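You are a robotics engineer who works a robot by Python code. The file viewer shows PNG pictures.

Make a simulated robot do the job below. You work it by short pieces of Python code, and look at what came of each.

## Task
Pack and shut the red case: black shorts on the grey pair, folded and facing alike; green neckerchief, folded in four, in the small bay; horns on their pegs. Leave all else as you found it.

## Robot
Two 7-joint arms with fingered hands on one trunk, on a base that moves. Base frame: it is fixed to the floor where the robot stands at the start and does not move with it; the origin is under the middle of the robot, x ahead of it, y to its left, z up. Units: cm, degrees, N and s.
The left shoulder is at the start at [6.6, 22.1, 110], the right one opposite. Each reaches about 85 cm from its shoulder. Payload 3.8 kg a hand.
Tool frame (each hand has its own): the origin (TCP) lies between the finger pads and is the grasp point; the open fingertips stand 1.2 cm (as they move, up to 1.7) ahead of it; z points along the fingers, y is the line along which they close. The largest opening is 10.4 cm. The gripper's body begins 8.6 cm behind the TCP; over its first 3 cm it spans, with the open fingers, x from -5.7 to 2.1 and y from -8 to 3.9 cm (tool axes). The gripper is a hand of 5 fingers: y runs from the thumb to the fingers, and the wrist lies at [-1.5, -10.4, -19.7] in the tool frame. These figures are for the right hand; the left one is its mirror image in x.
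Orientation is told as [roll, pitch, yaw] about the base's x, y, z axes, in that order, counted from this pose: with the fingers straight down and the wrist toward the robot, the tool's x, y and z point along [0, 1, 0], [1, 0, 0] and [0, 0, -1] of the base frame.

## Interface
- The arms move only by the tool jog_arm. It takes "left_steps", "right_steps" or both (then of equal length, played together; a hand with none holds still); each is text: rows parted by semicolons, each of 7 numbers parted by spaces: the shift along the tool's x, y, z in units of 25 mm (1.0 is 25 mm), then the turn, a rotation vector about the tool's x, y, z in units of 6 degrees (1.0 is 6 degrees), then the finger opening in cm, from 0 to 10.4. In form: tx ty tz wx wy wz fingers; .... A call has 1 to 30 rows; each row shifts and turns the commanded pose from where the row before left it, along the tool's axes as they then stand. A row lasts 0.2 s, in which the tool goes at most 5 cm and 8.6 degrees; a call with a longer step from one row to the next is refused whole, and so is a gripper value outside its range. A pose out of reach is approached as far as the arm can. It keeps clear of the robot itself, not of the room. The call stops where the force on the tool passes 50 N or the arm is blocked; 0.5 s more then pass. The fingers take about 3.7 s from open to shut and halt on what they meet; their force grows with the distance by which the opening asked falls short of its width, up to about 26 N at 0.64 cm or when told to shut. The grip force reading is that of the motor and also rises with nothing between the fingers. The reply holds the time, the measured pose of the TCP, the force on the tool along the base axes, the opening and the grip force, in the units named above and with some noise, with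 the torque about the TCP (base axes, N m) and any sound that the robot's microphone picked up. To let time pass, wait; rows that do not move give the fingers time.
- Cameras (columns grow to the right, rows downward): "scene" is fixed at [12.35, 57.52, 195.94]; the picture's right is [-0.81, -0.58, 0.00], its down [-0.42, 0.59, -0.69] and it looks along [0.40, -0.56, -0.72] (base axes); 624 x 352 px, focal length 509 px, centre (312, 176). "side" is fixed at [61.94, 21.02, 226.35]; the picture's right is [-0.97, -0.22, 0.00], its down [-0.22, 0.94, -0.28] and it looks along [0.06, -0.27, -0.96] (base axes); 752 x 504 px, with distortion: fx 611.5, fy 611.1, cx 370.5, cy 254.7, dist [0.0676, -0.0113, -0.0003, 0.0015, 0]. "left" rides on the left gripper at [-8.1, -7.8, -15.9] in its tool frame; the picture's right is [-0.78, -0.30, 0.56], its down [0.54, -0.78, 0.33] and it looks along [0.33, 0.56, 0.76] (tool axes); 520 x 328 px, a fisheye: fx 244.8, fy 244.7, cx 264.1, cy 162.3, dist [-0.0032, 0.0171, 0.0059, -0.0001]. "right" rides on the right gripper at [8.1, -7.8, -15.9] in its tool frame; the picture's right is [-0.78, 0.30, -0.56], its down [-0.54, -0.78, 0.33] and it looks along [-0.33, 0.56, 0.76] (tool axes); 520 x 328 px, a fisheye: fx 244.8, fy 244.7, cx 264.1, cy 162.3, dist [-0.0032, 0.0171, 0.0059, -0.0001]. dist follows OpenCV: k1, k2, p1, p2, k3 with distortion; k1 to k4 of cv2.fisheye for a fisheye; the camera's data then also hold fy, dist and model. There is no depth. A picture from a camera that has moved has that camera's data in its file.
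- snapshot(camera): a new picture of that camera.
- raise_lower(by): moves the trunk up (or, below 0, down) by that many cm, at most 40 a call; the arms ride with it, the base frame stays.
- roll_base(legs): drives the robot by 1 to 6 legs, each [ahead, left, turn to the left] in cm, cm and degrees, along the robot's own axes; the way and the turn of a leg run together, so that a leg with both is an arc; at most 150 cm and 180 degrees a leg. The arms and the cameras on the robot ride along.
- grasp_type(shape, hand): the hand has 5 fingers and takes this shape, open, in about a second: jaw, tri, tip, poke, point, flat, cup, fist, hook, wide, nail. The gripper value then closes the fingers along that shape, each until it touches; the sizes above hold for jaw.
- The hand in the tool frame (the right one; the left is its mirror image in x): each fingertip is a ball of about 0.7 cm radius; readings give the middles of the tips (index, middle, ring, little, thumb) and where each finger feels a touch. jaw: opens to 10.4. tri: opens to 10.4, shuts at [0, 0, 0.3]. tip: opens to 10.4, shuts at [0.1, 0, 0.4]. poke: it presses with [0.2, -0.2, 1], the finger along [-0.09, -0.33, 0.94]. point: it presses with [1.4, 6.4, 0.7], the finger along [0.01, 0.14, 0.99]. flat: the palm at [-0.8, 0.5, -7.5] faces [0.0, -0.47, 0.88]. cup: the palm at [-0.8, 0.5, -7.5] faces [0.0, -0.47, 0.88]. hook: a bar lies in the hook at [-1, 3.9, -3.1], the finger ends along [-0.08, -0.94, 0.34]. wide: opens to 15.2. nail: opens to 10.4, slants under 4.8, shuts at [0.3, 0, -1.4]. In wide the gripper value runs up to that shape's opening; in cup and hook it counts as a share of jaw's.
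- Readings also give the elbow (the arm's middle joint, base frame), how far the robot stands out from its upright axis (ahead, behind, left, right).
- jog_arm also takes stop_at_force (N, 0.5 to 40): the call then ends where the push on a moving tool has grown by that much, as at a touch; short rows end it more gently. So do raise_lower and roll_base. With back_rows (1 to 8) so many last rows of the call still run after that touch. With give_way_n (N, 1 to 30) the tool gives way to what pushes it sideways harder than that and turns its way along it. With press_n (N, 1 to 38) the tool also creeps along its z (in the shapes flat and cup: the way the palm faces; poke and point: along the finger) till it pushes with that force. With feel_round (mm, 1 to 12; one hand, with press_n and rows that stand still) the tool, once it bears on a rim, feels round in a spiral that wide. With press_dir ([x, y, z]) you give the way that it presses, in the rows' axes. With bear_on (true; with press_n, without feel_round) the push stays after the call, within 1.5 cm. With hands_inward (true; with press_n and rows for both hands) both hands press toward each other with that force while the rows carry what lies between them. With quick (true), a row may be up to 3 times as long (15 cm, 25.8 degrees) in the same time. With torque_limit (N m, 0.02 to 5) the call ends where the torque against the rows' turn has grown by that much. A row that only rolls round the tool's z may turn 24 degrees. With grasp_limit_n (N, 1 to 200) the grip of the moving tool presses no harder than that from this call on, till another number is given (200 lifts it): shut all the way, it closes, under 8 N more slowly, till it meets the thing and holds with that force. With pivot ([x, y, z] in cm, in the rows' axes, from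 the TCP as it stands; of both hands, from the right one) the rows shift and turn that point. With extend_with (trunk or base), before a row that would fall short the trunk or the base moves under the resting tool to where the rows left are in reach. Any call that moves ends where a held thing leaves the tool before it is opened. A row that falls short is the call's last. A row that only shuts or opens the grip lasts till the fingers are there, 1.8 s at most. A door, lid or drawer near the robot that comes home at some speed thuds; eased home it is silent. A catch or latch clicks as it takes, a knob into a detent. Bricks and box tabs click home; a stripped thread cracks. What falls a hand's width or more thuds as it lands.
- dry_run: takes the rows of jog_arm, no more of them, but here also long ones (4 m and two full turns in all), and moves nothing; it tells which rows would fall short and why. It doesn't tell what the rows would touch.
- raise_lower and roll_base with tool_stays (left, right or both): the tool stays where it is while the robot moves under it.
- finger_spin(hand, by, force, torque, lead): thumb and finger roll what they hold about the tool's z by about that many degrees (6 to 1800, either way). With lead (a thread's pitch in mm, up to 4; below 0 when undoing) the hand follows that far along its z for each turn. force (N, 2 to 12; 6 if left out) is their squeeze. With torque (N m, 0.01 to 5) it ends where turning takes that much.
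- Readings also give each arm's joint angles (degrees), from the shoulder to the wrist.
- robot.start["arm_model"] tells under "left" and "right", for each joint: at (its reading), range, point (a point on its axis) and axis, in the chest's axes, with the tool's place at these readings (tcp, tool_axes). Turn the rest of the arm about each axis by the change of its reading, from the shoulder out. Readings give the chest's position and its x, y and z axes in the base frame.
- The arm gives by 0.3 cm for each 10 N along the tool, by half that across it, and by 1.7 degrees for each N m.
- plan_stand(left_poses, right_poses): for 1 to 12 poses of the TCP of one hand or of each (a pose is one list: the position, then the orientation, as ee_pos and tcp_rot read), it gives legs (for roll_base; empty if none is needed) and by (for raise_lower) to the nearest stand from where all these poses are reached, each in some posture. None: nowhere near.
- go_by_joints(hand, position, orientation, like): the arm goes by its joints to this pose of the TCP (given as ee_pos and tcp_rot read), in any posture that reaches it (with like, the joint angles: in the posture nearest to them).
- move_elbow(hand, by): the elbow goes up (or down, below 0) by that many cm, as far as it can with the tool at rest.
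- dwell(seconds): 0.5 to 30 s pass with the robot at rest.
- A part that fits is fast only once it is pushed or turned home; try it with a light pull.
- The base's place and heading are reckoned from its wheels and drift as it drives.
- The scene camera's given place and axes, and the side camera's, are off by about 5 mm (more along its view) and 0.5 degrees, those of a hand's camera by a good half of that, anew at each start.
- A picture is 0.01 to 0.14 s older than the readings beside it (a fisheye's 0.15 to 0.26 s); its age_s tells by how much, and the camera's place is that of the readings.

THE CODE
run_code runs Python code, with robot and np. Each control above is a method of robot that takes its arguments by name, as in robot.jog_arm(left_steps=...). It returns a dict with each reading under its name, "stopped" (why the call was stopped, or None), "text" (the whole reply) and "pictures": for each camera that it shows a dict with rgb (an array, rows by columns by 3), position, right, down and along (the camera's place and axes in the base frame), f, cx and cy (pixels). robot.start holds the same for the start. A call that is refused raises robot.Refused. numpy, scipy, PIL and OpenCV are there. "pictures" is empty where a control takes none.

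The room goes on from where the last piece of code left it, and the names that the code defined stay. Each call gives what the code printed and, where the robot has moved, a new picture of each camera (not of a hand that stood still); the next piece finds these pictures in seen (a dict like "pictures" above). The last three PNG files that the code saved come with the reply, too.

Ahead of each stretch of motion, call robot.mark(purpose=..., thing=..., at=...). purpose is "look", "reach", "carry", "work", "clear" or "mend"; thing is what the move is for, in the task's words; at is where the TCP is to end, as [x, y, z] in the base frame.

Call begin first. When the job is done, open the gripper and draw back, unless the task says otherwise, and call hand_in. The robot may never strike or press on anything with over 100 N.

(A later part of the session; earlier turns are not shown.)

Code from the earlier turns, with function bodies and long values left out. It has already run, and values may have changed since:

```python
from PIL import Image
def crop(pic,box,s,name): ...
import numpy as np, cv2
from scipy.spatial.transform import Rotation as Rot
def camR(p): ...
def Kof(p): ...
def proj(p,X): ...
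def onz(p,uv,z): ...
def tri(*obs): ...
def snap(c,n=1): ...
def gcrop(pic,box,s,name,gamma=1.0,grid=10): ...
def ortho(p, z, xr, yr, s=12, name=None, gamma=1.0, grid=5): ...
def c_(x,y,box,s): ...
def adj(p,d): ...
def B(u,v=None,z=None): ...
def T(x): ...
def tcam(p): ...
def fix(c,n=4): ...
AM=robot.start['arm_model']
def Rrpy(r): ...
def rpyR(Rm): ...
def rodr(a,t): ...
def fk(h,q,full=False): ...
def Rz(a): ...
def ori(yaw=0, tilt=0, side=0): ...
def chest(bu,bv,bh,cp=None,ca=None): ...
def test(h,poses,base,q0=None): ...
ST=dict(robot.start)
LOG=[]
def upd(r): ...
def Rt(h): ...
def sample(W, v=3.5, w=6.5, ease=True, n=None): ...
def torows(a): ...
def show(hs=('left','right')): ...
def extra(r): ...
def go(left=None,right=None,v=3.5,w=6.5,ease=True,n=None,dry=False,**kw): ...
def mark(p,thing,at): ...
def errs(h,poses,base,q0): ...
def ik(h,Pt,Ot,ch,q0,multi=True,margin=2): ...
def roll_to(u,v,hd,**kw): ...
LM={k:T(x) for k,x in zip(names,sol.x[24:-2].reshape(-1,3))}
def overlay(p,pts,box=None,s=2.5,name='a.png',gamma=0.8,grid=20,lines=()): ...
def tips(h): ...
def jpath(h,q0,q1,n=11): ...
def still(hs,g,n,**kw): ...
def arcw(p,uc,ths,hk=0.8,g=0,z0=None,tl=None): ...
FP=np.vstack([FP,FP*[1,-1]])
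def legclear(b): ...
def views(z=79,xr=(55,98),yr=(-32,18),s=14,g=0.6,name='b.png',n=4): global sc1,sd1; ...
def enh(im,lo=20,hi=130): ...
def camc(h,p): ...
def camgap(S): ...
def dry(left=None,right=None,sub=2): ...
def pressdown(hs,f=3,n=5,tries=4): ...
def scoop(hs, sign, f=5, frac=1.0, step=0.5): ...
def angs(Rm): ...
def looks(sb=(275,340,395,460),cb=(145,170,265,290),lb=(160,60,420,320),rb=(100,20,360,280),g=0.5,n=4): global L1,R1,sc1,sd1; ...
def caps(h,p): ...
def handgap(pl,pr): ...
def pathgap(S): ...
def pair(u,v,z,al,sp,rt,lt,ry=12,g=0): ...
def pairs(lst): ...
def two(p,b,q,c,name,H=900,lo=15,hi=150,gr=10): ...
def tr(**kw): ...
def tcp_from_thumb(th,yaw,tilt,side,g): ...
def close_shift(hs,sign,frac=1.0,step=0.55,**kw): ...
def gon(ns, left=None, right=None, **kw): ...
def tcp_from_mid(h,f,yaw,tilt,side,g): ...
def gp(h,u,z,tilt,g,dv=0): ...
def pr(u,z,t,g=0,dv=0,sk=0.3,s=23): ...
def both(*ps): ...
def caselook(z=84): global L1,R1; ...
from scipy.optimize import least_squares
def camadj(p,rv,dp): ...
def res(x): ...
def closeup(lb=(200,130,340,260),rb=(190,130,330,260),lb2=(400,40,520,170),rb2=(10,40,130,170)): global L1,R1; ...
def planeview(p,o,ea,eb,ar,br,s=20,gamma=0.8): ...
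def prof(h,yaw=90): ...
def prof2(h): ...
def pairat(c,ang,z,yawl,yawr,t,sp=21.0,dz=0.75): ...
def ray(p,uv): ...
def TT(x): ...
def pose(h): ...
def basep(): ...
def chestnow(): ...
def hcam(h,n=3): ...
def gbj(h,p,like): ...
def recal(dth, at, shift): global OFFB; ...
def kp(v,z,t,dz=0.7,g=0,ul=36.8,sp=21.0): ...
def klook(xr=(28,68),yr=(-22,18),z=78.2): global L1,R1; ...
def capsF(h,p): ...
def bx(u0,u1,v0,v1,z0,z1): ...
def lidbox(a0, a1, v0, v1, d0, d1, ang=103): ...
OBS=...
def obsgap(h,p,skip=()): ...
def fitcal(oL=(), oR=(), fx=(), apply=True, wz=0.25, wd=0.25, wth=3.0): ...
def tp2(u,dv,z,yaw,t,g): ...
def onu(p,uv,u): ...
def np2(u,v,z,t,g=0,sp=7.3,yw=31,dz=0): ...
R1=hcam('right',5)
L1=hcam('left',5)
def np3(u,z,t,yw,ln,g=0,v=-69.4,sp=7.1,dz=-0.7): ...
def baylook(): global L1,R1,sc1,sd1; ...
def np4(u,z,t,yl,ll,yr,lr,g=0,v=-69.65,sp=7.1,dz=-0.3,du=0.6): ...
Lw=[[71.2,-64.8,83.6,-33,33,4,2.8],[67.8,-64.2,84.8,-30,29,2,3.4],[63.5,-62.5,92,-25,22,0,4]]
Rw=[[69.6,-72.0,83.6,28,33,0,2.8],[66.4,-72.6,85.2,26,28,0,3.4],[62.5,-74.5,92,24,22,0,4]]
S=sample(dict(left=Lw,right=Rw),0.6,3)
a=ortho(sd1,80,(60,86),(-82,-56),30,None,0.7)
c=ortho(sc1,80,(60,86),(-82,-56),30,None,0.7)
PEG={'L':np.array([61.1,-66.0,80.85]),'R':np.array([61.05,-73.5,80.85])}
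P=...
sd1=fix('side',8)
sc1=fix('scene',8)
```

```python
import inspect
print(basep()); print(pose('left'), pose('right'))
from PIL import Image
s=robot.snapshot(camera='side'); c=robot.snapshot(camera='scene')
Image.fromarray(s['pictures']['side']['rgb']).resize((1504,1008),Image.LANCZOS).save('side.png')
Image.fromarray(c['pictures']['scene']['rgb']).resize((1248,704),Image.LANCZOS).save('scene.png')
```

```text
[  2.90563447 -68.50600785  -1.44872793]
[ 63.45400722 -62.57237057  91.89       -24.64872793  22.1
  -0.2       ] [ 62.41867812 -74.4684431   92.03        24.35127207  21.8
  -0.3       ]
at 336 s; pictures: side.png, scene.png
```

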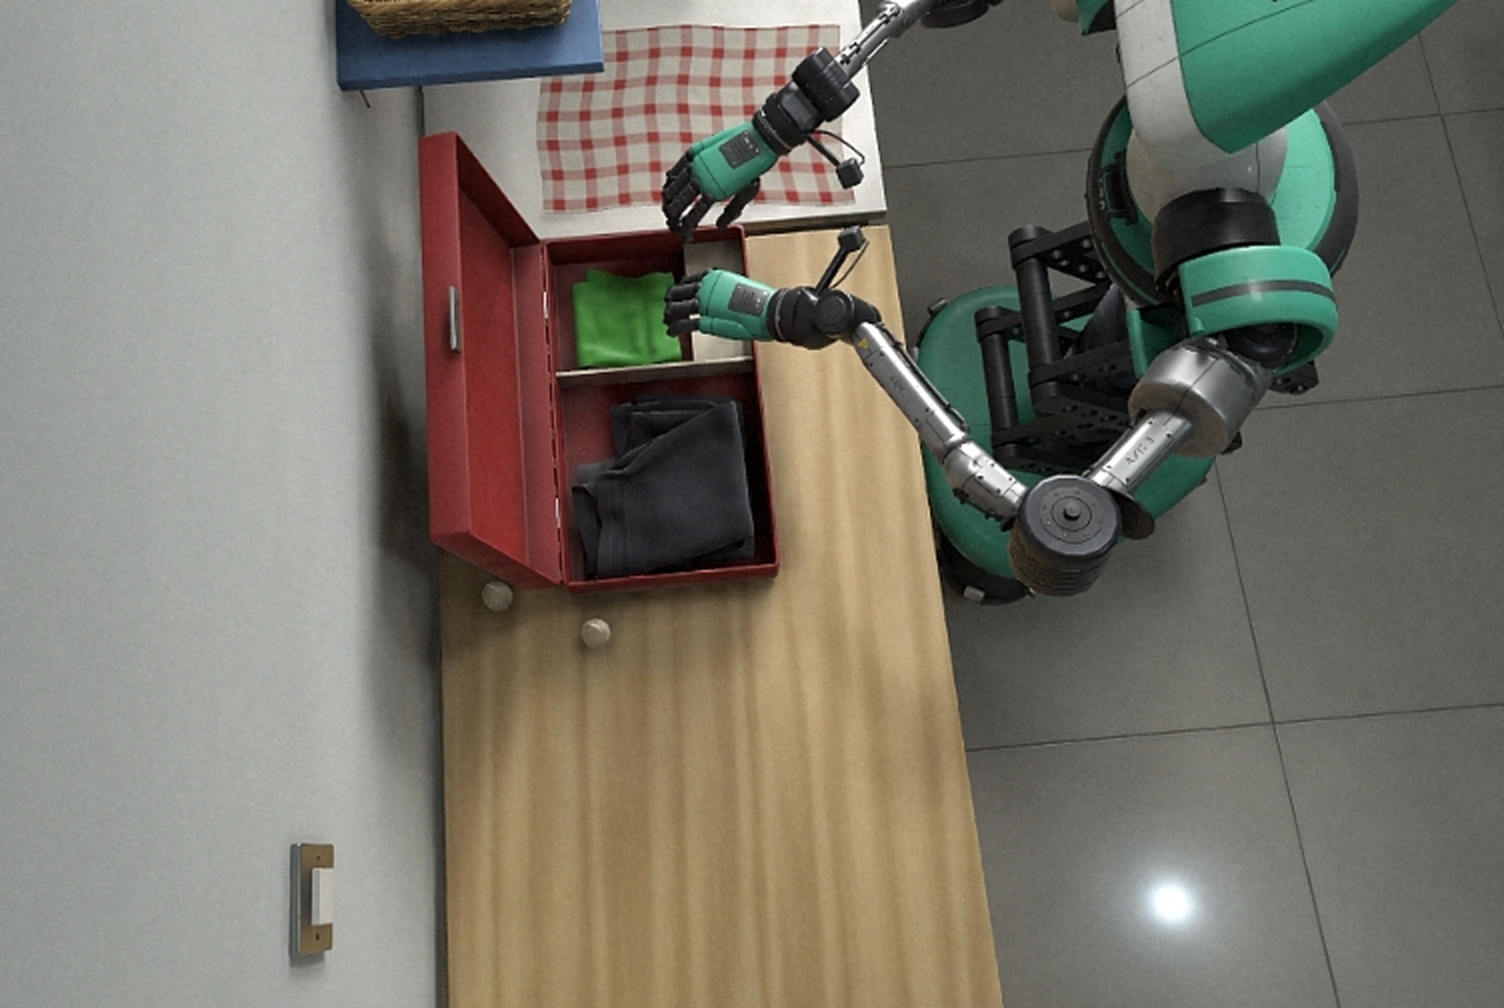

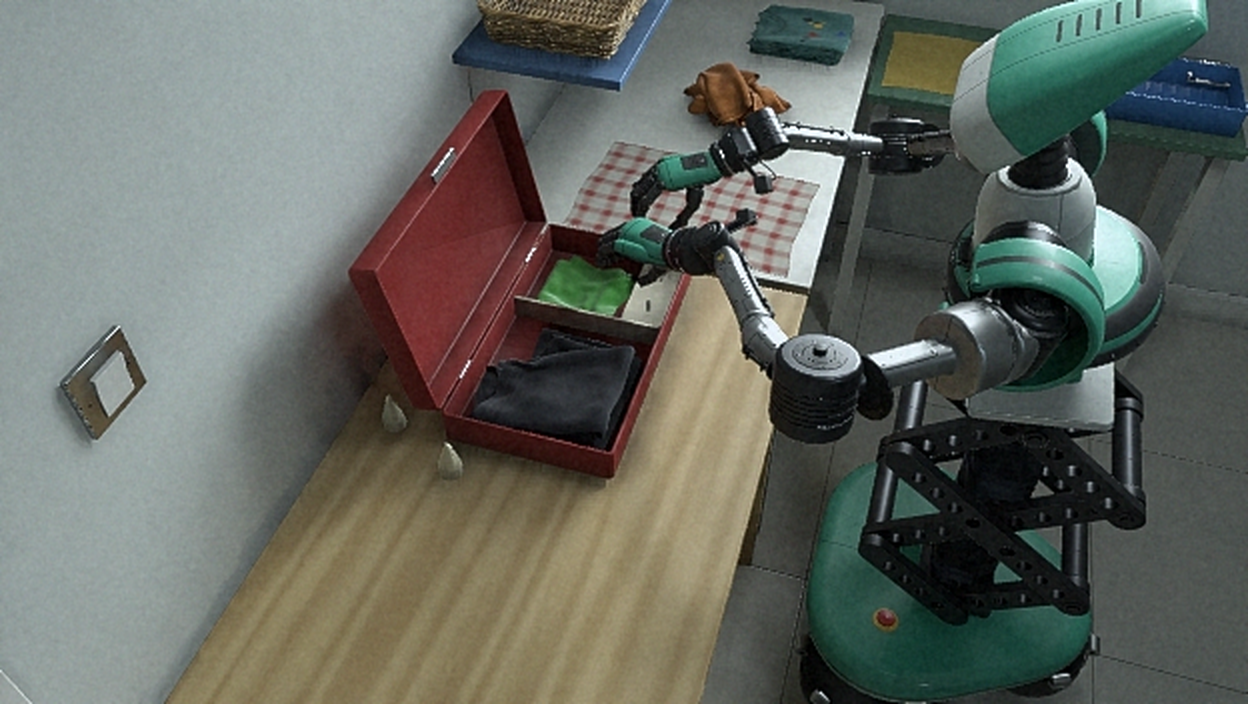

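```python
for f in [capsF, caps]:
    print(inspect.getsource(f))
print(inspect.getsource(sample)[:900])
print(AM['left']['range'])
print({k:(np.round(c,1).tolist(),np.round(hs,1).tolist()) for k,(c,Rm,hs) in OBS.items()})
sd1=fix('side',6); sc1=fix('scene',6)
two(sd1,(228,275,318,335),sc1,(175,185,245,250),'a.png',H=700,lo=20,hi=220)
```

```text
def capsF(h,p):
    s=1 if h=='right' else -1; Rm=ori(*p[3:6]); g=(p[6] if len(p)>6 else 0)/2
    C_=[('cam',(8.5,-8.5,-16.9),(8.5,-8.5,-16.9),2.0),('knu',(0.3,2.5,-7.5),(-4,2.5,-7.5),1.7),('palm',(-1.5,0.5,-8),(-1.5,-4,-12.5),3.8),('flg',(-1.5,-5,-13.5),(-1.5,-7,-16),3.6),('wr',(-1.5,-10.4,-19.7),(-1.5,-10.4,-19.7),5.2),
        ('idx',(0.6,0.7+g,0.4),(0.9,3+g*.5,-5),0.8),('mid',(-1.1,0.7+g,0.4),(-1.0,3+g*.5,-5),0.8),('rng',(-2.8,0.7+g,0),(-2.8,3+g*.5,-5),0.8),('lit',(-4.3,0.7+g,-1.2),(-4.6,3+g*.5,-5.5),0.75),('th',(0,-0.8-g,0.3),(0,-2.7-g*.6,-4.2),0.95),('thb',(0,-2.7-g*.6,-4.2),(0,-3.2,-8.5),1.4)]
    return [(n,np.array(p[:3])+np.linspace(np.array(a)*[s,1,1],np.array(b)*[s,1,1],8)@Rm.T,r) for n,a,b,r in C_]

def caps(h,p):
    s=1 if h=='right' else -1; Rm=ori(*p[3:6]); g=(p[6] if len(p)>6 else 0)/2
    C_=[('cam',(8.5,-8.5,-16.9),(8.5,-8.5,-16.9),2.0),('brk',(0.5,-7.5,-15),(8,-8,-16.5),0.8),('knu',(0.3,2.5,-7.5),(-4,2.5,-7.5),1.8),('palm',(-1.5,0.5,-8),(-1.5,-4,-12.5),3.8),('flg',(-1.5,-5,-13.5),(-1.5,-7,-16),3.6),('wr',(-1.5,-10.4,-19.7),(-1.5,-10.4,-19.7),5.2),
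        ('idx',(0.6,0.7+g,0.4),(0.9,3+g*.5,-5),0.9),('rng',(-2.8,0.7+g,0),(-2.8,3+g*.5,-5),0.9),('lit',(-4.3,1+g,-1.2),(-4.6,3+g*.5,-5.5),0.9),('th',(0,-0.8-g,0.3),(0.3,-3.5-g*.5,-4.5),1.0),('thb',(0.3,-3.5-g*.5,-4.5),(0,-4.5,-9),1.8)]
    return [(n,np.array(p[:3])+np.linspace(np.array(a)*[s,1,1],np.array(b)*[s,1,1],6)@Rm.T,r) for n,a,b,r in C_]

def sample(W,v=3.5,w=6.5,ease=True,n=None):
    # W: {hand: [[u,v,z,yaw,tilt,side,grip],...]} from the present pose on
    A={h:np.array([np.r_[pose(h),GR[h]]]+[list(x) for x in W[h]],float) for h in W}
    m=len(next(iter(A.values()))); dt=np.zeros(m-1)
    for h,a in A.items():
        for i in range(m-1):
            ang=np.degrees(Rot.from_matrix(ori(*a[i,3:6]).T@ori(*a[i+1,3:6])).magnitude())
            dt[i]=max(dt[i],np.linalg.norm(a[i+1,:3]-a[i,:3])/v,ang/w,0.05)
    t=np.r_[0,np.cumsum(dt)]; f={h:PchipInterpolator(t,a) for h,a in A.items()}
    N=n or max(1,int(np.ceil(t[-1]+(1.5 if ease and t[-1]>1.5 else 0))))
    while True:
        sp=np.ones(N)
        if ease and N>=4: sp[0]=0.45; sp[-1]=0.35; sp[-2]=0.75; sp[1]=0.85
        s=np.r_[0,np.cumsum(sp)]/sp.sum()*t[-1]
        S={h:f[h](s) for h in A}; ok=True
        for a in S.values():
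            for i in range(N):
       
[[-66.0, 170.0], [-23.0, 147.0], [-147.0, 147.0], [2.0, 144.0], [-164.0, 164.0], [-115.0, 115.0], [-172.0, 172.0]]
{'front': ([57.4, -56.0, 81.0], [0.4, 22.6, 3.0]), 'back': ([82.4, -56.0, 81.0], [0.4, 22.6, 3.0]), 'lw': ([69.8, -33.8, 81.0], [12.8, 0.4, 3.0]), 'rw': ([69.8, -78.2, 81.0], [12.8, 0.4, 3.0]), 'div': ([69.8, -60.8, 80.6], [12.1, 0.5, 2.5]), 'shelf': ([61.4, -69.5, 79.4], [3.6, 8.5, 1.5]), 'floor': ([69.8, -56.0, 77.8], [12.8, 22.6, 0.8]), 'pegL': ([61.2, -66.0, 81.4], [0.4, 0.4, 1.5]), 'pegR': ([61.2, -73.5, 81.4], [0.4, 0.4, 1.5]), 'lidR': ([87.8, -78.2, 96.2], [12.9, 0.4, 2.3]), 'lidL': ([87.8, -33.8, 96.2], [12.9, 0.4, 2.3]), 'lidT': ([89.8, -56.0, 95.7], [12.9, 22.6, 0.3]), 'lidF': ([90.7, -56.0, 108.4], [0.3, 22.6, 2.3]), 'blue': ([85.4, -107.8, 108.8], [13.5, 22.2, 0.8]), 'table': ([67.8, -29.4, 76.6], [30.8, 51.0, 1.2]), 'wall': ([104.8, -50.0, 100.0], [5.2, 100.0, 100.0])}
at 336 s; pictures: a.png
```

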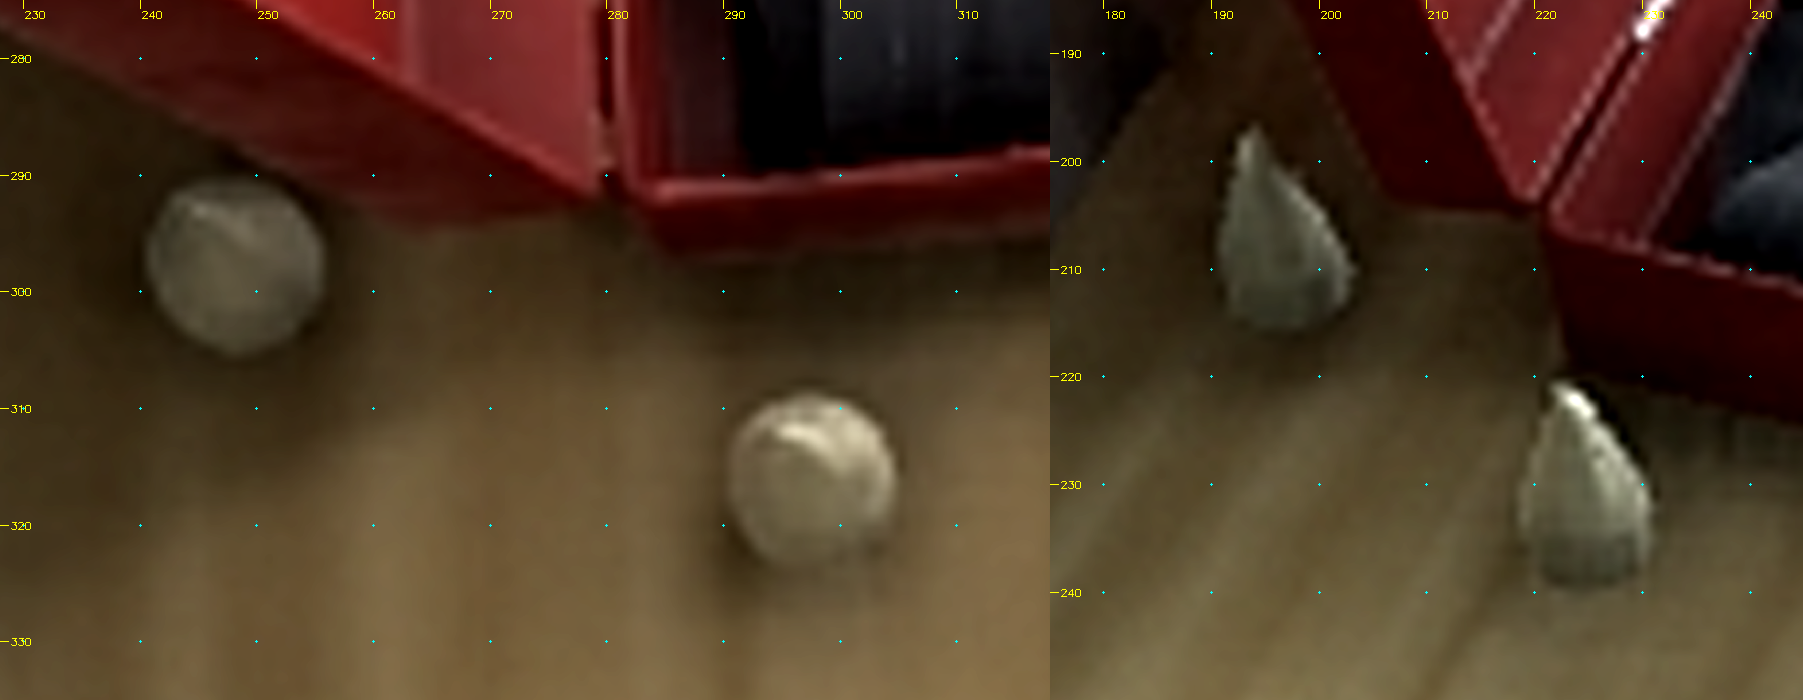

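```python
STAND=(13,-32,-45)
b=basep()
def nowpose(p,stand=STAND):
    b=basep(); rel=Rz(-stand[2])@(np.array(p[:3],float)-[stand[0],stand[1],0])
    return list(np.array([b[0],b[1],0])+Rz(b[2])@rel)+[p[3]-stand[2]+b[2]]+list(p[4:])
Lend=nowpose([75,-22.5,92,-63,0,0,5.5]); Rend=nowpose([39,-82,96,8,30,0,4])
print(np.round(Lend,1),np.round(Rend,1))
Lmid=[55,-45,95,-22,12,0,4.6]; Rmid=[58.5,-80.5,94.5,38,26,0,4]
S=dry(left=[Lmid,Lend],right=[Rmid,Rend],sub=6); print(pathgap(S))
print(min(obsgap('left',p) for p in S['left']),min(obsgap('right',p) for p in S['right']))
qL=ST['left_joint angles']
P_=[[75,-22.5,92,-63,0,0],[79.8,-28.1,79.6,-63,0,0],[61.05,-73.5,88,-63,0,0],[61.05,-73.5,82.6,-63,0,0],[91.5,-33.8,79.6,-75,8,-6],[91.5,-26,81,-75,8,-6],[61.1,-66,82.6,-63,0,0]]
for st in [(13,-32,-45),(14,-30,-45),(14,-28,-50),(12,-35,-40),(14,-36,-35)]:
    print(st,errs('left',P_,st,qL),round(legclear(st),1))
for p in P_:
    q,e,el,wr=ik('left',p[:3],ori(*p[3:6]),chest(*STAND),qL); print(q.round(0),round(e,2),el.round(0),wr.round(0)); qL=q
# clearance of the base along the arc
b=basep(); th=STAND[2]-b[2]; d=Rz(-b[2])@np.array([STAND[0]-b[0],STAND[1]-b[1],0]); a=Rz(-th/2)@d/np.sinc(np.radians(th)/2/np.pi)
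for t in np.linspace(0,1,6):
    p=np.array([b[0],b[1],0])+Rz(b[2])@Rz(th*t/2)@a*t*np.sinc(np.radians(th*t)/2/np.pi); hd=b[2]+th*t
    rl=Rz(-b[2])@(np.array(Lend[:3])-[b[0],b[1],0]); rr=Rz(-b[2])@(np.array(Rend[:3])-[b[0],b[1],0])
    print(p[:2].round(1),round(hd),round(legclear((p[0],p[1],hd)),1),(p+Rz(hd)@rl).round(0),(p+Rz(hd)@rr).round(0))
print(FP.round(0)[::max(1,len(FP)//12)])
```

```text
[ 41.3 -18.9  92.  -19.4   0.    0.    5.5] [ 56.2 -86.8  96.   51.6  30.    0.    4. ]
12 rows: every row is in reach
(4.2, 'cam', 'cam')
(6.4, 'th', 'front') (6.1, 'th', 'rw')
(13, -32, -45) 0.0(e113,w-61) 0.0(e100,w-33) 0.0(e86,w-65) 0.0(e85,w-63) 0.0(e44,w-73) 0.0(e42,w-78) 0.0(e102,w-67) 22.9
(14, -30, -45) 0.0(e116,w-59) 0.0(e102,w-32) 0.0(e82,w-66) 0.0(e81,w-63) 0.0(e50,w-72) 0.0(e50,w-76) 0.0(e99,w-69) 23.6
(14, -28, -50) 0.0(e118,w-56) 0.0(e105,w-29) 0.0(e83,w-66) 0.0(e81,w-64) 0.0(e55,w-70) 0.0(e54,w-75) 0.0(e100,w-70) 26.2
(12, -35, -40) 0.0(e107,w-59) 0.0(e94,w-37) 0.0(e86,w-66) 0.0(e85,w-63) 0.0(e27,w-76) 0.0(e20,w-83) 0.0(e101,w-64) 20.6
(14, -36, -35) 0.0(e109,w-58) 0.0(e96,w-40) 0.0(e86,w-73) 0.0(e84,w-65) 0.0(e35,w-75) 0.0(e32,w-81) 0.0(e101,w-66) 17.5
[108. 118. -91. 113. 104. -62. -26.] 0.0 [ 45.   6. 109.] [ 72. -13. 112.]
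[ 66. 100. -77. 100. 112. -33. -32.] 0.0 [ 53.   1. 112.] [ 76. -18.  99.]
[ 91.  30. -80.  87.  57. -65.  42.] 0.0 [ 61. -31. 106.] [ 58. -64. 108.]
[ 81.  29. -75.  85.  49. -64.  40.] 0.0 [ 60. -31. 101.] [ 58. -64. 102.]
[ 52.  56. -16.  45.  94. -74. -63.] 0.0 [ 59. -13.  99.] [ 92. -20.  97.]
[ 46.  62. -11.  43.  99. -79. -69.] 0.0 [ 59. -10. 100.] [ 92. -12.  99.]
[ 72.  42. -67. 102.  47. -68.  40.] 0.0 [ 61. -23.  99.] [ 58. -56. 102.]
[  2.9 -68.5] -1 11.9 [ 41. -19.  92.] [ 56. -87.  96.]
[  2.6 -60.8] -10 14.5 [ 48. -18.  92.] [ 53. -87.  96.]
[  3.6 -53.1] -19 16.0 [ 55. -17.  92.] [ 49. -86.  96.]
[  5.6 -45.6] -28 17.9 [ 62. -18.  92.] [ 45. -86.  96.]
[  8.8 -38.5] -36 20.3 [ 69. -20.  92.] [ 42. -84.  96.]
[ 13. -32.] -45 22.9 [ 75. -22.  92.] [ 39. -82.  96.]
[[ 24.   0.]
 [ 24.  13.]
 [ 24.  19.]
 [ 22.  24.]
 [ 17.  28.]
 [ 10.  28.]
 [ 24.  -0.]
 [ 24. -13.]
 [ 24. -19.]
 [ 22. -24.]
 [ 17. -28.]
 [ 10. -28.]]
at 336 s; pictures: scene, side
```

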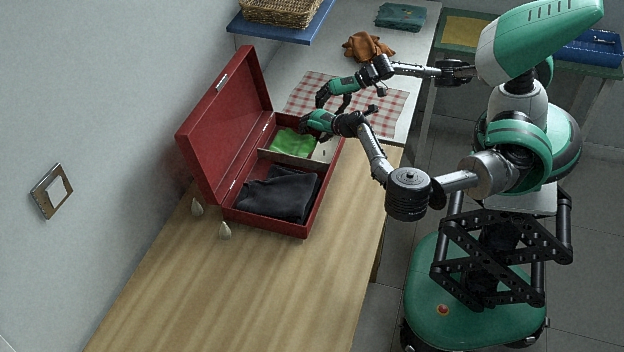

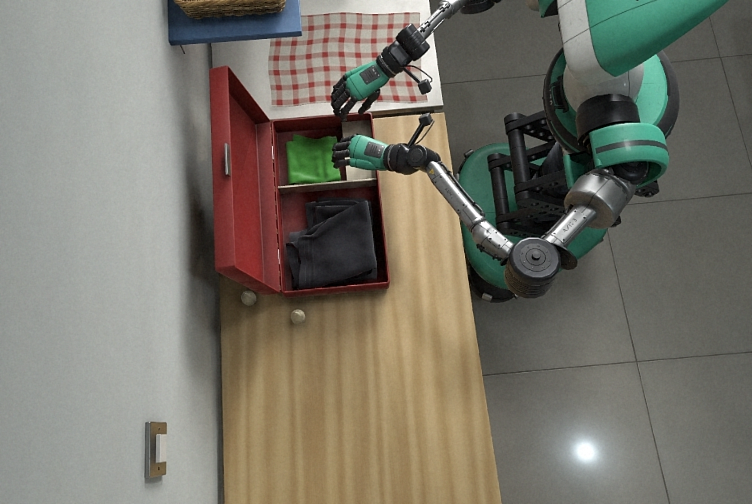

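```python
def ikel(h,p,st,ez,q0):
    cp,ca=chest(*st); Pc=ca.T@(np.array(p[:3])-cp); Oc=ca.T@ori(*p[3:6])
    rg=np.radians(np.array(AM[h]['range'])+[2,-2])
    def f(q):
        P_,O_,pts,axs=fk(h,np.degrees(q),True); return np.r_[P_-Pc,20*Rot.from_matrix(O_@Oc.T).as_rotvec(),0.3*((cp+ca@pts[3])[2]-ez)]
    r=least_squares(f,np.clip(np.radians(q0),rg[:,0]+1e-3,rg[:,1]-1e-3),bounds=(rg[:,0],rg[:,1]),max_nfev=60)
    P_,O_,pts,axs=fk(h,np.degrees(r.x),True)
    return np.degrees(r.x).round(0),round(np.linalg.norm(r.fun[:6]),2),(cp+ca@pts[3]).round(0)
for p in [[70,-26,93,-63,10,0],[79.8,-28.1,79.6,-63,0,0],[61.05,-73.5,82.6,-63,0,0],[91.5,-33.8,79.6,-75,8,-6]]:
    print(p); q=[60,60,-50,100,80,-60,0]
    for ez in (88,94,100,106,112):
        q,e,el=ikel('left',p,STAND,ez,q); print('  ',ez,q,e,el)
print(np.round(AM['left']['axis'],2)); print(np.round(AM['left']['point'],1)); print(AM['left']['at'])
# history of the left arm: elbow height and joints
for l in LOG[-60::4]:
    if 'left_elbow' in l: print(l['time_s'],np.round(l['left_joint angles']),np.round(l['left_elbow']),np.round(l['left_tcp_rot']))
```

```text
[70, -26, 93, -63, 10, 0]
   88 [ -6.  35.  58. 128.  76. -95. -23.] 0.0 [43. -4. 88.]
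   94 [-26.  44.  65. 128.  87. -78. -21.] 0.0 [41.  3. 94.]
   100 [-46.  49.  73. 128.  95. -66. -21.] 0.0 [ 40.   6. 100.]
   106 [-64.  52.  83. 128. 102. -55. -23.] 0.01 [ 40.   7. 106.]
   112 [-64.  52.  83. 127. 102. -55. -22.] 0.22 [ 40.   7. 106.]
[79.8, -28.1, 79.6, -63, 0, 0]
   88 [  6.  39.  34. 100.  61. -84. -35.] 0.0 [47. -7. 88.]
   94 [ -8.  54.  31. 100.  75. -69. -29.] 0.0 [49. -1. 94.]
   100 [-23.  66.  34. 100.  86. -57. -27.] 0.0 [ 50.   1. 100.]
   106 [-51.  76.  50. 100.  97. -45. -27.] 0.0 [ 51.   2. 106.]
   112 [-64.  79.  61. 100. 101. -42. -28.] 0.15 [ 52.   2. 108.]
[61.05, -73.5, 82.6, -63, 0, 0]
   88 [ 46.  -9. -13.  85.   2. -84.  -2.] 0.0 [ 43. -38.  88.]
   94 [ 46. -21.  -1.  83. -10. -84. -13.] 0.44 [ 39. -41.  89.]
   100 [ 48. -21.  -0.  81. -10. -84. -13.] 0.98 [ 39. -41.  90.]
   106 [ 50. -21.   0.  79. -10. -85. -13.] 1.58 [ 40. -42.  90.]
   112 [ 52. -21.   1.  76. -10. -86. -13.] 2.24 [ 40. -42.  91.]
[91.5, -33.8, 79.6, -75, 8, -6]
   88 [ 51.  33.  33.  52.  45. -91. -68.] 0.9 [ 58. -21.  93.]
   94 [ 55.  35.  31.  46.  45. -91. -69.] 0.16 [ 58. -21.  95.]
   100 [ 78.  21.  78.  45. -16. -96. -91.] 0.0 [ 60. -29. 100.]
   106 [  95.   22.  109.   45.  -54.  -88. -102.] 0.0 [ 61. -29. 106.]
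   112 [ 112.   33.  145.   45.  -98.  -72. -107.] 0.04 [ 62. -25. 112.]
[[ 0.   -1.    0.  ]
 [ 0.33  0.    0.94]
 [-0.7  -0.67  0.24]
 [ 0.1  -0.43 -0.9 ]
 [-0.21  0.87 -0.44]
 [-0.59 -0.47 -0.65]
 [-0.74 -0.    0.67]]
[[ 4.  15.2  0. ]
 [ 4.  22.1  0. ]
 [10.1 28.  -2.1]
 [26.4 40.  -6. ]
 [31.5 31.5 -1.4]
 [36.  12.   8.4]
 [40.1 12.   4.7]]
[70.67, 42.37, -54.47, 123.6, 43.23, -98.31, 62.22]
133.9 [  92.   65. -101.  127.   75.  -33.   37.] [  4.  37. 107.] [-25.  -0.  -4.]
149.7 [ 106.   56. -100.  141.   70.  -68.   38.] [  8.  37. 111.] [  5.  14. -16.]
157.8 [107.  34. -90. 135.  70. -84.  60.] [ 17.  32. 113.] [  8.  12. -20.]
172.6 [108.  84. -77. 125.  90. -76.  22.] [ -7.  39. 111.] [-0.  5. -2.]
184.9 [108.  84. -77. 125.  90. -76.  22.] [ 11.  45. 111.] [-0.  5. -2.]
193.5 [ 82.  56. -92. 121.  30. -49.  92.] [ 17.  43. 104.] [-23.  -5.  18.]
200.5 [ 67.  55. -88. 120. -15. -47. 110.] [15. 42. 99.] [-23. -30.  18.]
211.6 [ 91.  56. -77. 124.  14. -50.  91.] [ 30.   6. 107.] [-23. -42.  19.]
227.0 [ 86.  58. -76. 129.  40. -61.  84.] [ 29.   6. 106.] [-22. -14.  19.]
236.4 [ 58.  52. -95. 130. -30. -74. 104.] [11.  1. 96.] [ -8. -34.  19.]
247.3 [ 61.  57. -90. 137. -20. -75.  98.] [10.  2. 98.] [ -8. -32.  18.]
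260.9 [ 126.   25.  -83.  124.   83. -108.  127.] [  6.   3. 122.] [-9. -0. 99.]
295.4 [ 116.    4. -115.  134.   47. -110.  150.] [ 16.  24. 116.] [ -8. -22.  35.]
309.6 [ 144.   44. -121.  112.   66.  -31.   60.] [ -0.  39. 124.] [  0. -27. -14.]
326.0 [ 104.   28. -109.   70.   32.  -13.   90.] [ 47. -23. 110.] [-21. -29.   7.]
at 336 s; pictures: none, as the robot has not moved
```

```python
b=basep(); STAND=(13,-31,-44)
th=STAND[2]-b[2]; d=Rz(-b[2])@np.array([STAND[0]-b[0],STAND[1]-b[1],0]); a=Rz(-th/2)@d/np.sinc(np.radians(th)/2/np.pi)
rel={h:Rz(-b[2])@(pose(h)[:3]-[b[0],b[1],0]) for h in ('left','right')}
gaps=[]
for t in np.linspace(0,1,8):
    p=np.array([b[0],b[1],0])+Rz(b[2])@Rz(th*t/2)@a*t*np.sinc(np.radians(th*t)/2/np.pi); hd=b[2]+th*t
    for h in rel:
        q=np.r_[p+Rz(hd)@rel[h],pose(h)[3]+th*t,pose(h)[4:],4]; gaps.append(obsgap(h,q))
        if t==1: print(h,q.round(1)); 
        if t==1 and h=='left': endL=q
print(min(gaps))
if min(gaps)[0]>4:
    mark('reach','horns',endL)
    r=roll_to(*STAND)
    L1=hcam('left'); R1=hcam('right'); sd1=fix('side'); sc1=fix('scene')
    pts=[LM[k] for k in LM if k.startswith(('case','div','lid','peg','horn','table','handle','shelf'))]
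    overlay(L1,pts,s=3,name='a.png'); overlay(R1,pts,s=3,name='b.png')
```

```text
left [ 61.6 -67.6  91.9 -67.2  22.1  -0.2   4. ]
right [ 52.8 -75.6  92.  -18.2  21.8  -0.3   4. ]
(5.7, 'th', 'front')
t 339.3 stopped None base [ 12.9 -30.  -43.2]
  left [62.13, -66.01, 91.94, -66.65, 22.0, -0.1] w 4.02 gf 0.0 F [0.3, -0.3, 0.6] q [112.0, 49.0, -109.0, 113.0, 37.0, -41.0, 71.0]
  right [53.44, -74.23, 92.02, -17.55, 21.8, -0.3] w 3.96 gf 0.1 F [-0.5, 0.2, 0.5] q [56.0, 33.0, -42.0, 113.0, 31.0, -65.0, 29.0]
at 339 s; pictures: scene, right, left, side, a.png, b.png
```

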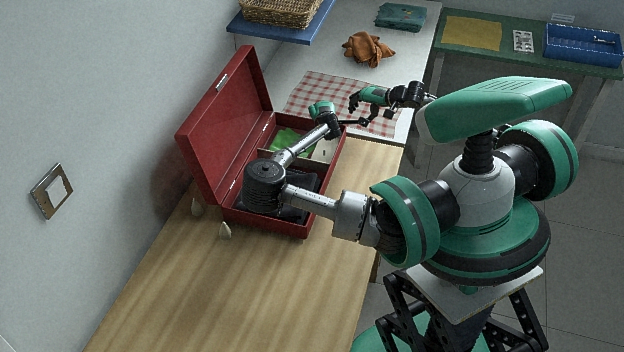

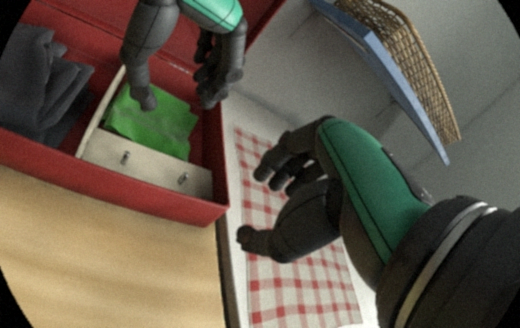

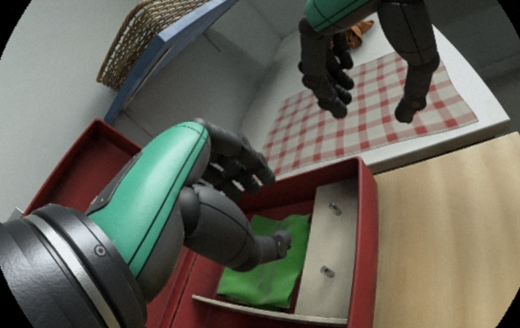

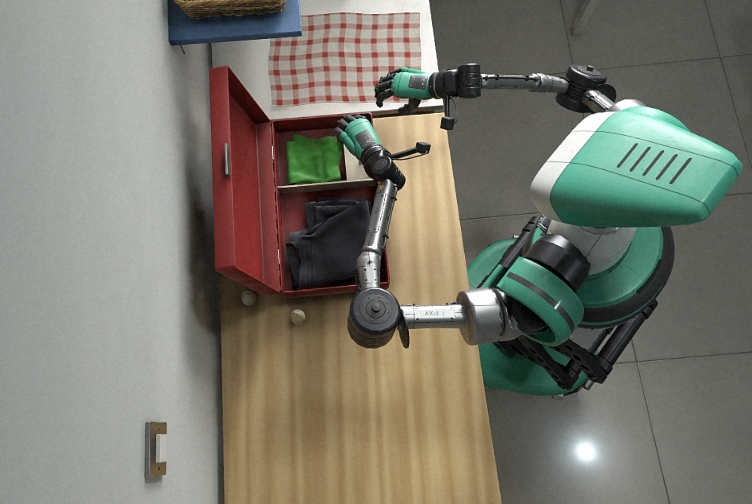

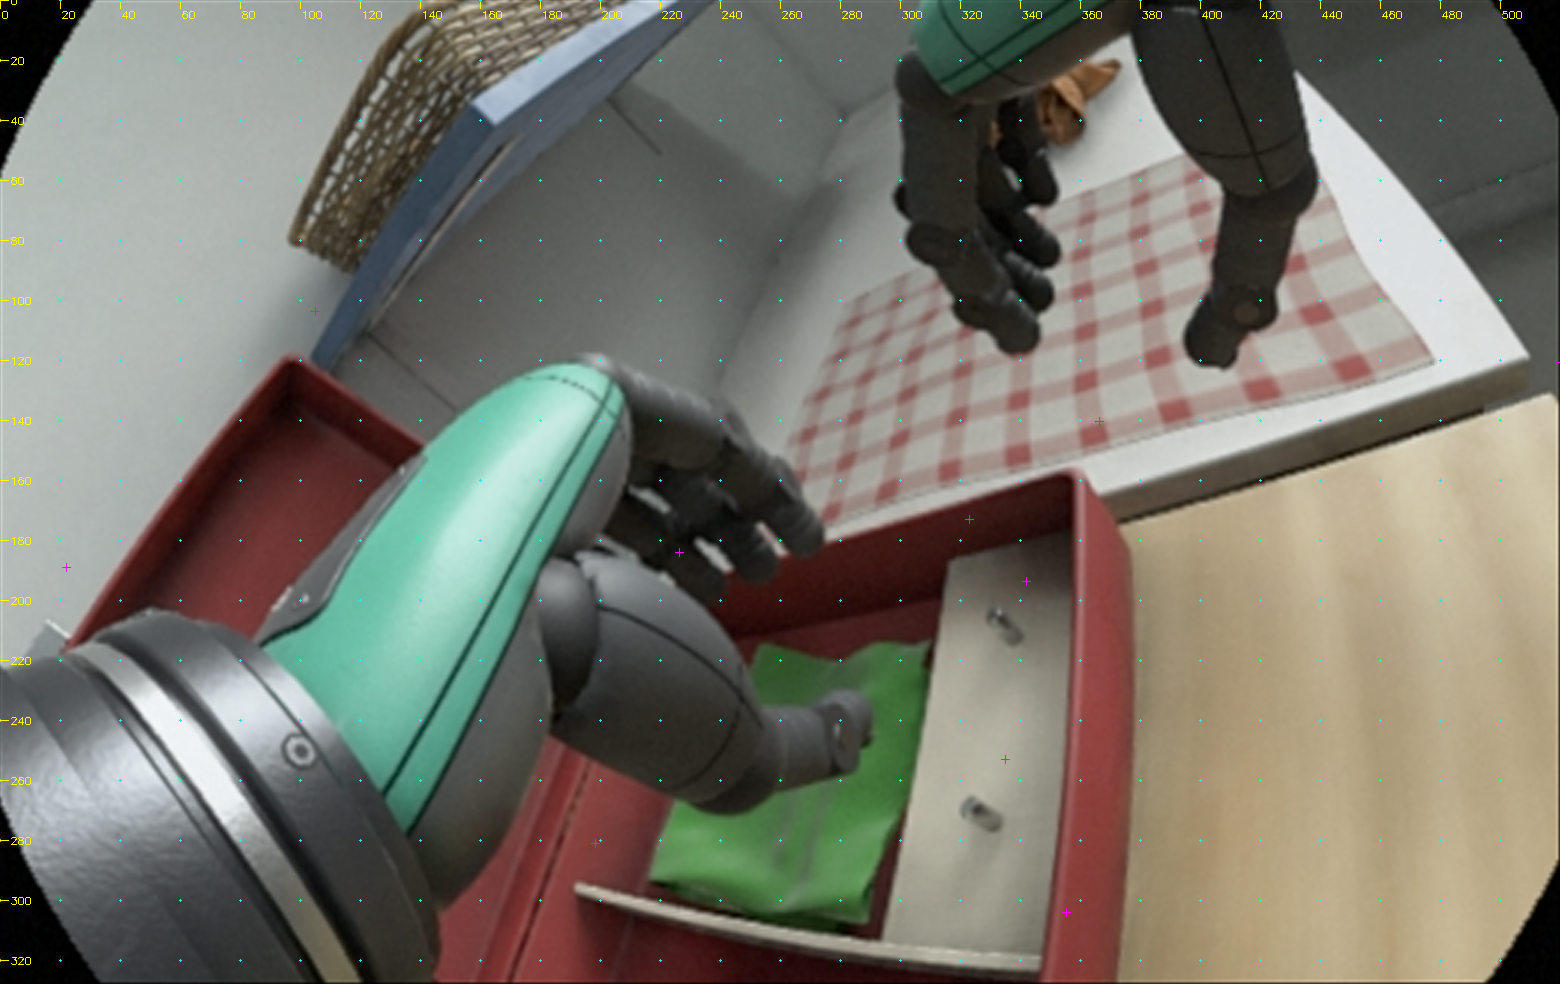

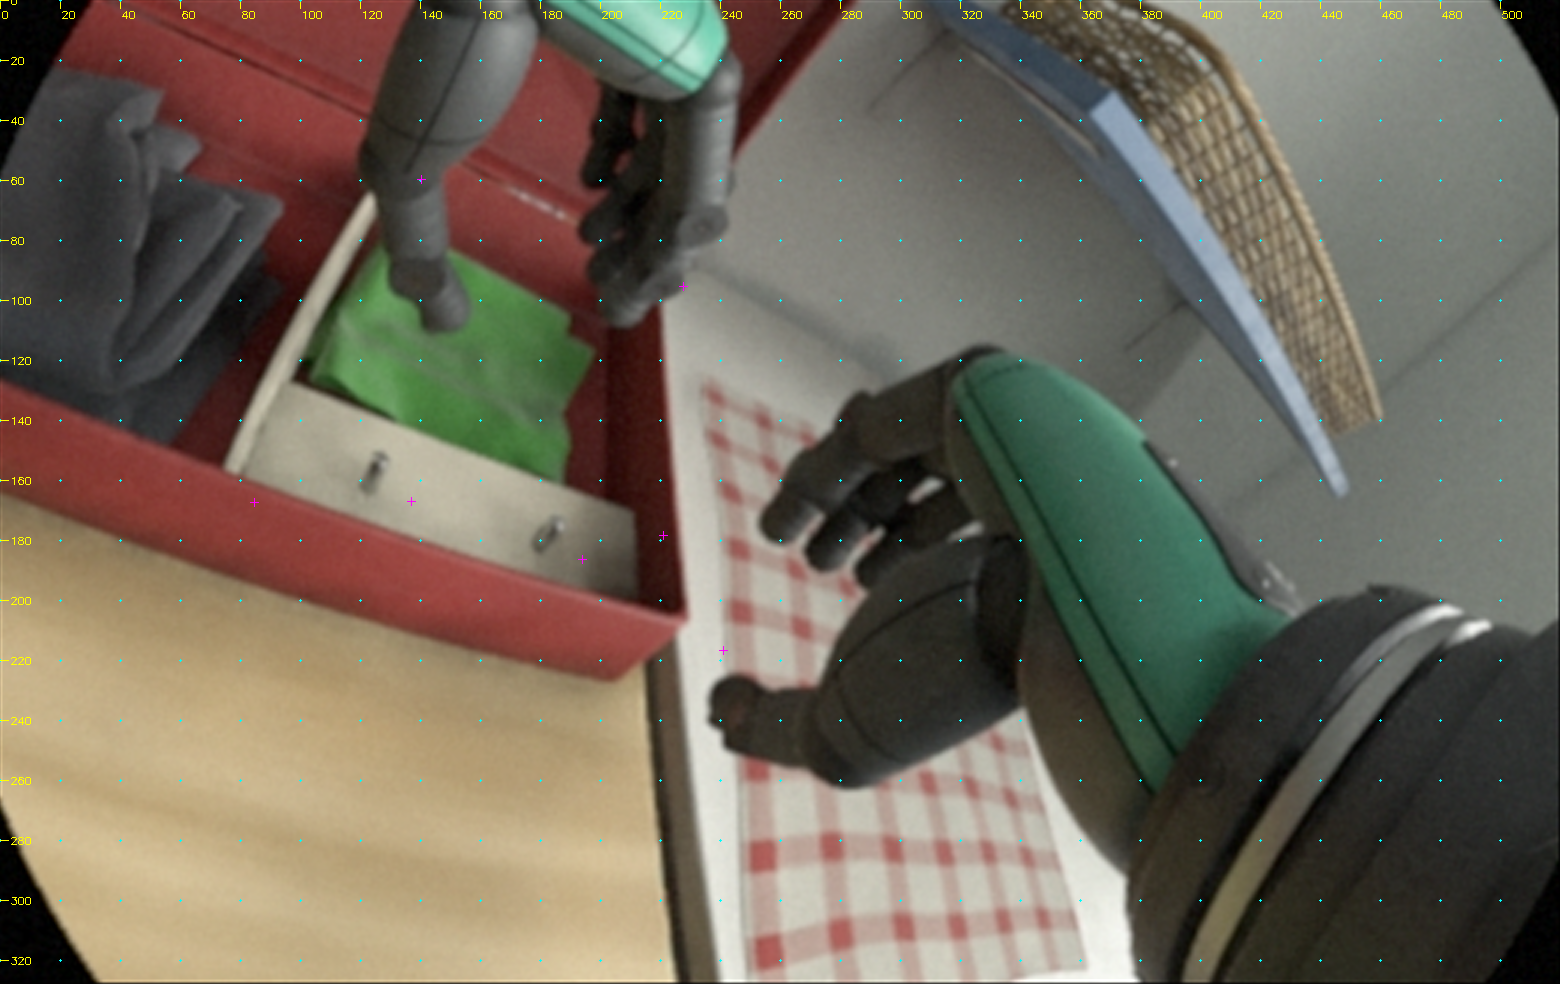

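```python
L1=hcam('left',6); R1=hcam('right',6)
x=fitcal(oL=[('case rim near right',(359,156)),('shelf corner',(315.5,187)),('peg R',(335,208.5)),('peg L',(327,271)),('div near top',(347,321)),('div far top',(192,296)),('lid tip right in',(97,119)),('table corner',(518,131))],
 oR=[('case rim near right',(228.5,205)),('shelf corner',(211,170.5)),('peg R',(183,178)),('peg L',(124.5,157)),('div near top',(77.5,155.5))])
L1=hcam('left',8); R1=hcam('right',8); show()
def pegov(p,box,s,name=None):
    pts=[]
    for k in PEG: pts+=[np.array(PEG[k]),np.array(PEG[k])+[0,0,1.95]]
    return overlay(p,pts,box,s,name,gamma=0.9,grid=10)
a=pegov(L1,(295,185,365,295),9); b_=pegov(R1,(110,120,210,230),9)
Image.fromarray(np.hstack([a,b_])).save('a.png')
```

```text
dth,du,dv [-1.4  -1.05 -1.53] left [ 0.14 -0.16  0.29] right [-0.14  0.16  0.28]
res [ 0.2 -0.8  0.4 -0.2 -0.4  0.5  0.3 -0.6 -0.2  1.8  0.8 -1.2 -0.7 -1.6
 -1.6  0.5  0.8  0.3 -0.2 -1.4 -0.  -1.4  1.9  0.3 -2.4  1.3]
t 339.3 stopped None base [ 12.8 -30.5 -44.6]
  left [61.32, -67.8, 91.94, -68.04, 22.0, -0.1] w 4.02 gf 0.0 F [0.3, -0.3, 0.6] q [112.0, 49.0, -109.0, 113.0, 37.0, -41.0, 71.0]
  right [52.14, -75.5, 92.02, -18.94, 21.8, -0.3] w 3.96 gf 0.1 F [-0.5, 0.2, 0.5] q [56.0, 33.0, -42.0, 113.0, 31.0, -65.0, 29.0]
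at 339 s; pictures: a.png
```

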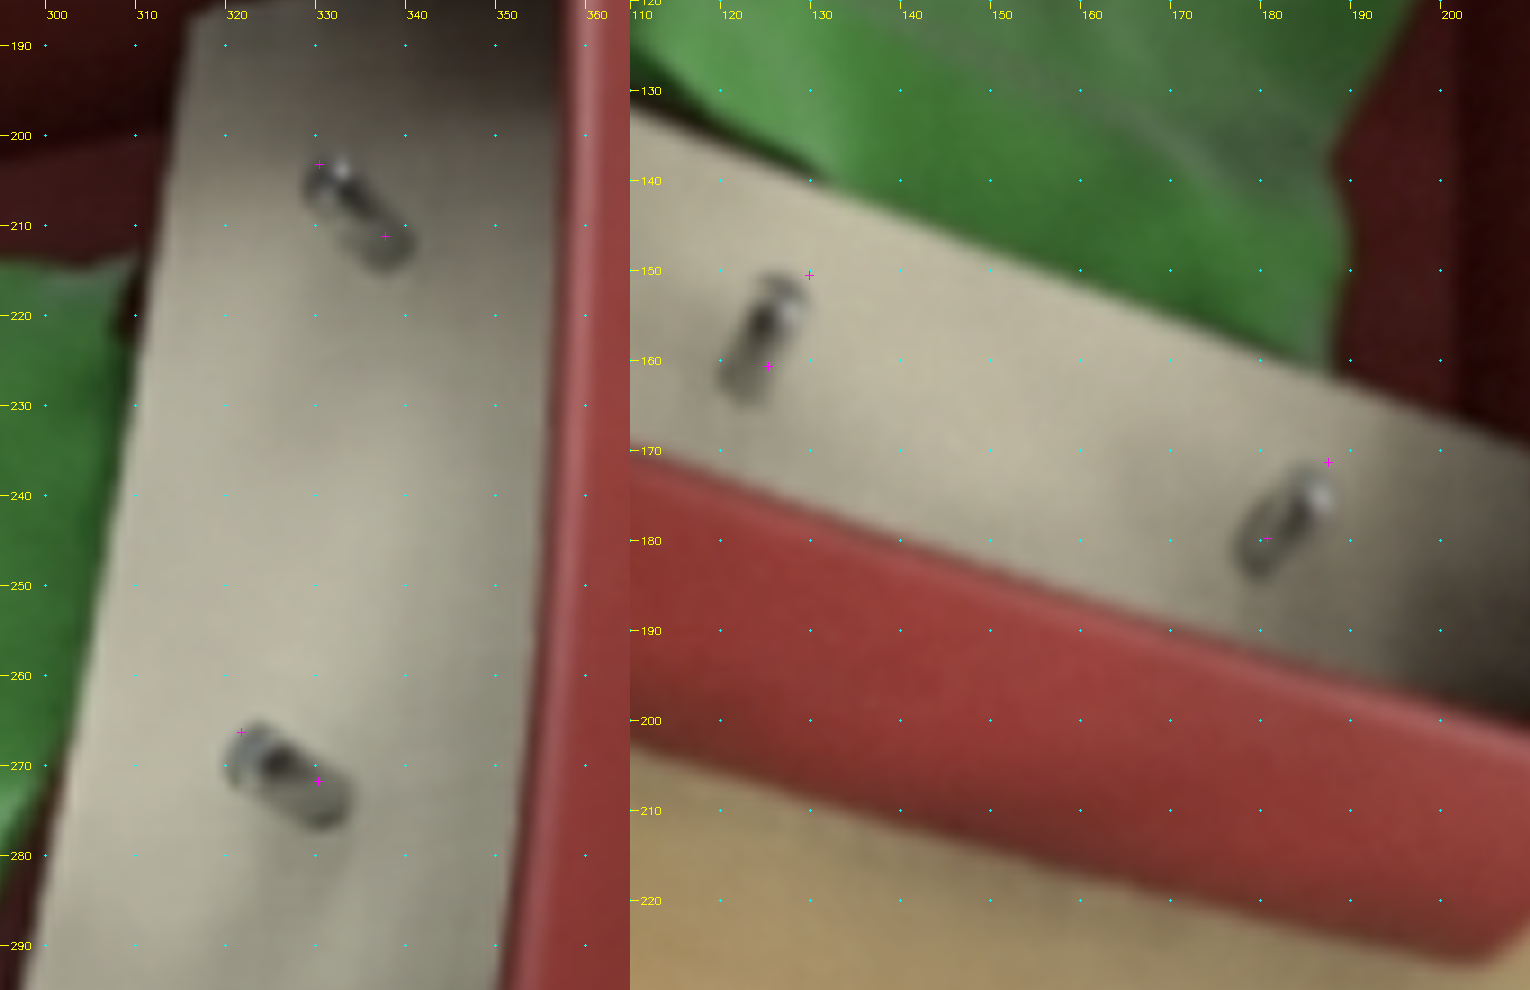

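```python
PG={}
for k,l,r_ in (('Rtop',(332,205.7),(185.3,174.7)),('Rbase',(338,212.2),(179.8,181.6)),('Ltop',(323.4,268.8),(126.5,153.3)),('Lbase',(330.8,273.8),(122.7,162.3))):
    o=tr(L=l,R=r_); PG[k]=o; print(k,o)
L1p=L1; R1p=R1; poseLp=pose('left').copy()
print(L1['position'],R1['position'])
# lazy controller prediction (minimum norm steps)
def simq(h,S,q0,ch):
    cp,ca=ch; q=np.radians(q0); out=[]
    for p in S:
        Pc=ca.T@(np.array(p[:3])-cp); Oc=ca.T@ori(*p[3:6])
        for it in range(4):
            P_,O_,pts,axs=fk(h,np.degrees(q),True)
            J=np.vstack([np.cross(axs,P_-pts).T,20*axs.T]); e=np.r_[Pc-P_,20*Rot.from_matrix(Oc@O_.T).as_rotvec()]
            q=q+J.T@np.linalg.solve(J@J.T+0.5*np.eye(6),e)
        out.append(np.r_[np.degrees(q),cp+ca@pts[3]])
    return np.array(out)
bp=basep(); ch=chest(*bp)
W=[[66,-45,93,-64,10,0,5],[77,-28,90,-63,0,0,6],[79.8,-28.1,79.6,-63,0,0,6]]
S=sample({'left':W})['left']
o=simq('left',S,ST['left_joint angles'],ch); print(o[::3].round(0)); print(o[-1].round(0))
for ez in (106,102,98):
    q,e,el=ikel('left',pose('left'),bp,ez,ST['left_joint angles']); o=simq('left',S,q,ch); print(ez,q,e,'max j2',o[:,1].max().round(0),o[-1].round(0))
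```

```text
Rtop (array([ 61.29, -73.69,  81.89]), [0.07, 0.07])
Rbase (array([ 61.28, -73.69,  80.24]), [0.07, 0.07])
Ltop (array([ 61.1 , -65.82,  82.28]), [0.1, 0.1])
Lbase (array([ 61.19, -65.84,  80.4 ]), [0.09, 0.09])
[ 48.81196856 -58.75818644 103.70948644] [ 42.04090486 -63.26932584 104.06430866]
[[ 112.   48. -109.  111.   38.  -39.   70.   62.  -20.  113.]
 [ 119.   62. -112.  123.   46.  -42.   62.   61.  -12.  114.]
 [ 126.   81. -115.  130.   61.  -45.   41.   58.   -4.  112.]
 [ 129.   99. -114.  130.   78.  -52.   16.   53.    3.  108.]
 [ 129.  108. -111.  118.   91.  -61.   -9.   49.    5.  106.]
 [ 128.  105. -116.  107.   95.  -57.  -19.   51.    4.  107.]
 [ 124.   99. -127.  100.   99.  -42.  -25.   52.    3.  107.]]
[ 124.   99. -127.  100.   99.  -42.  -25.   52.    3.  107.]
106 [ 90.  50. -83. 111.  38. -48.  55.] 0.0 max j2 106.0 [ 88.  97. -96. 100. 105. -37. -26.  53.   2. 110.]
102 [ 77.  48. -68. 111.  37. -52.  47.] 0.0 max j2 108.0 [ 70.  97. -79. 100. 108. -35. -27.  53.   2. 111.]
98 [ 66.  43. -55. 111.  35. -57.  39.] 0.0 max j2 111.0 [ 54.  98. -65. 100. 111. -33. -29.  53.   2. 112.]
at 339 s; pictures: none, as the robot has not moved
```

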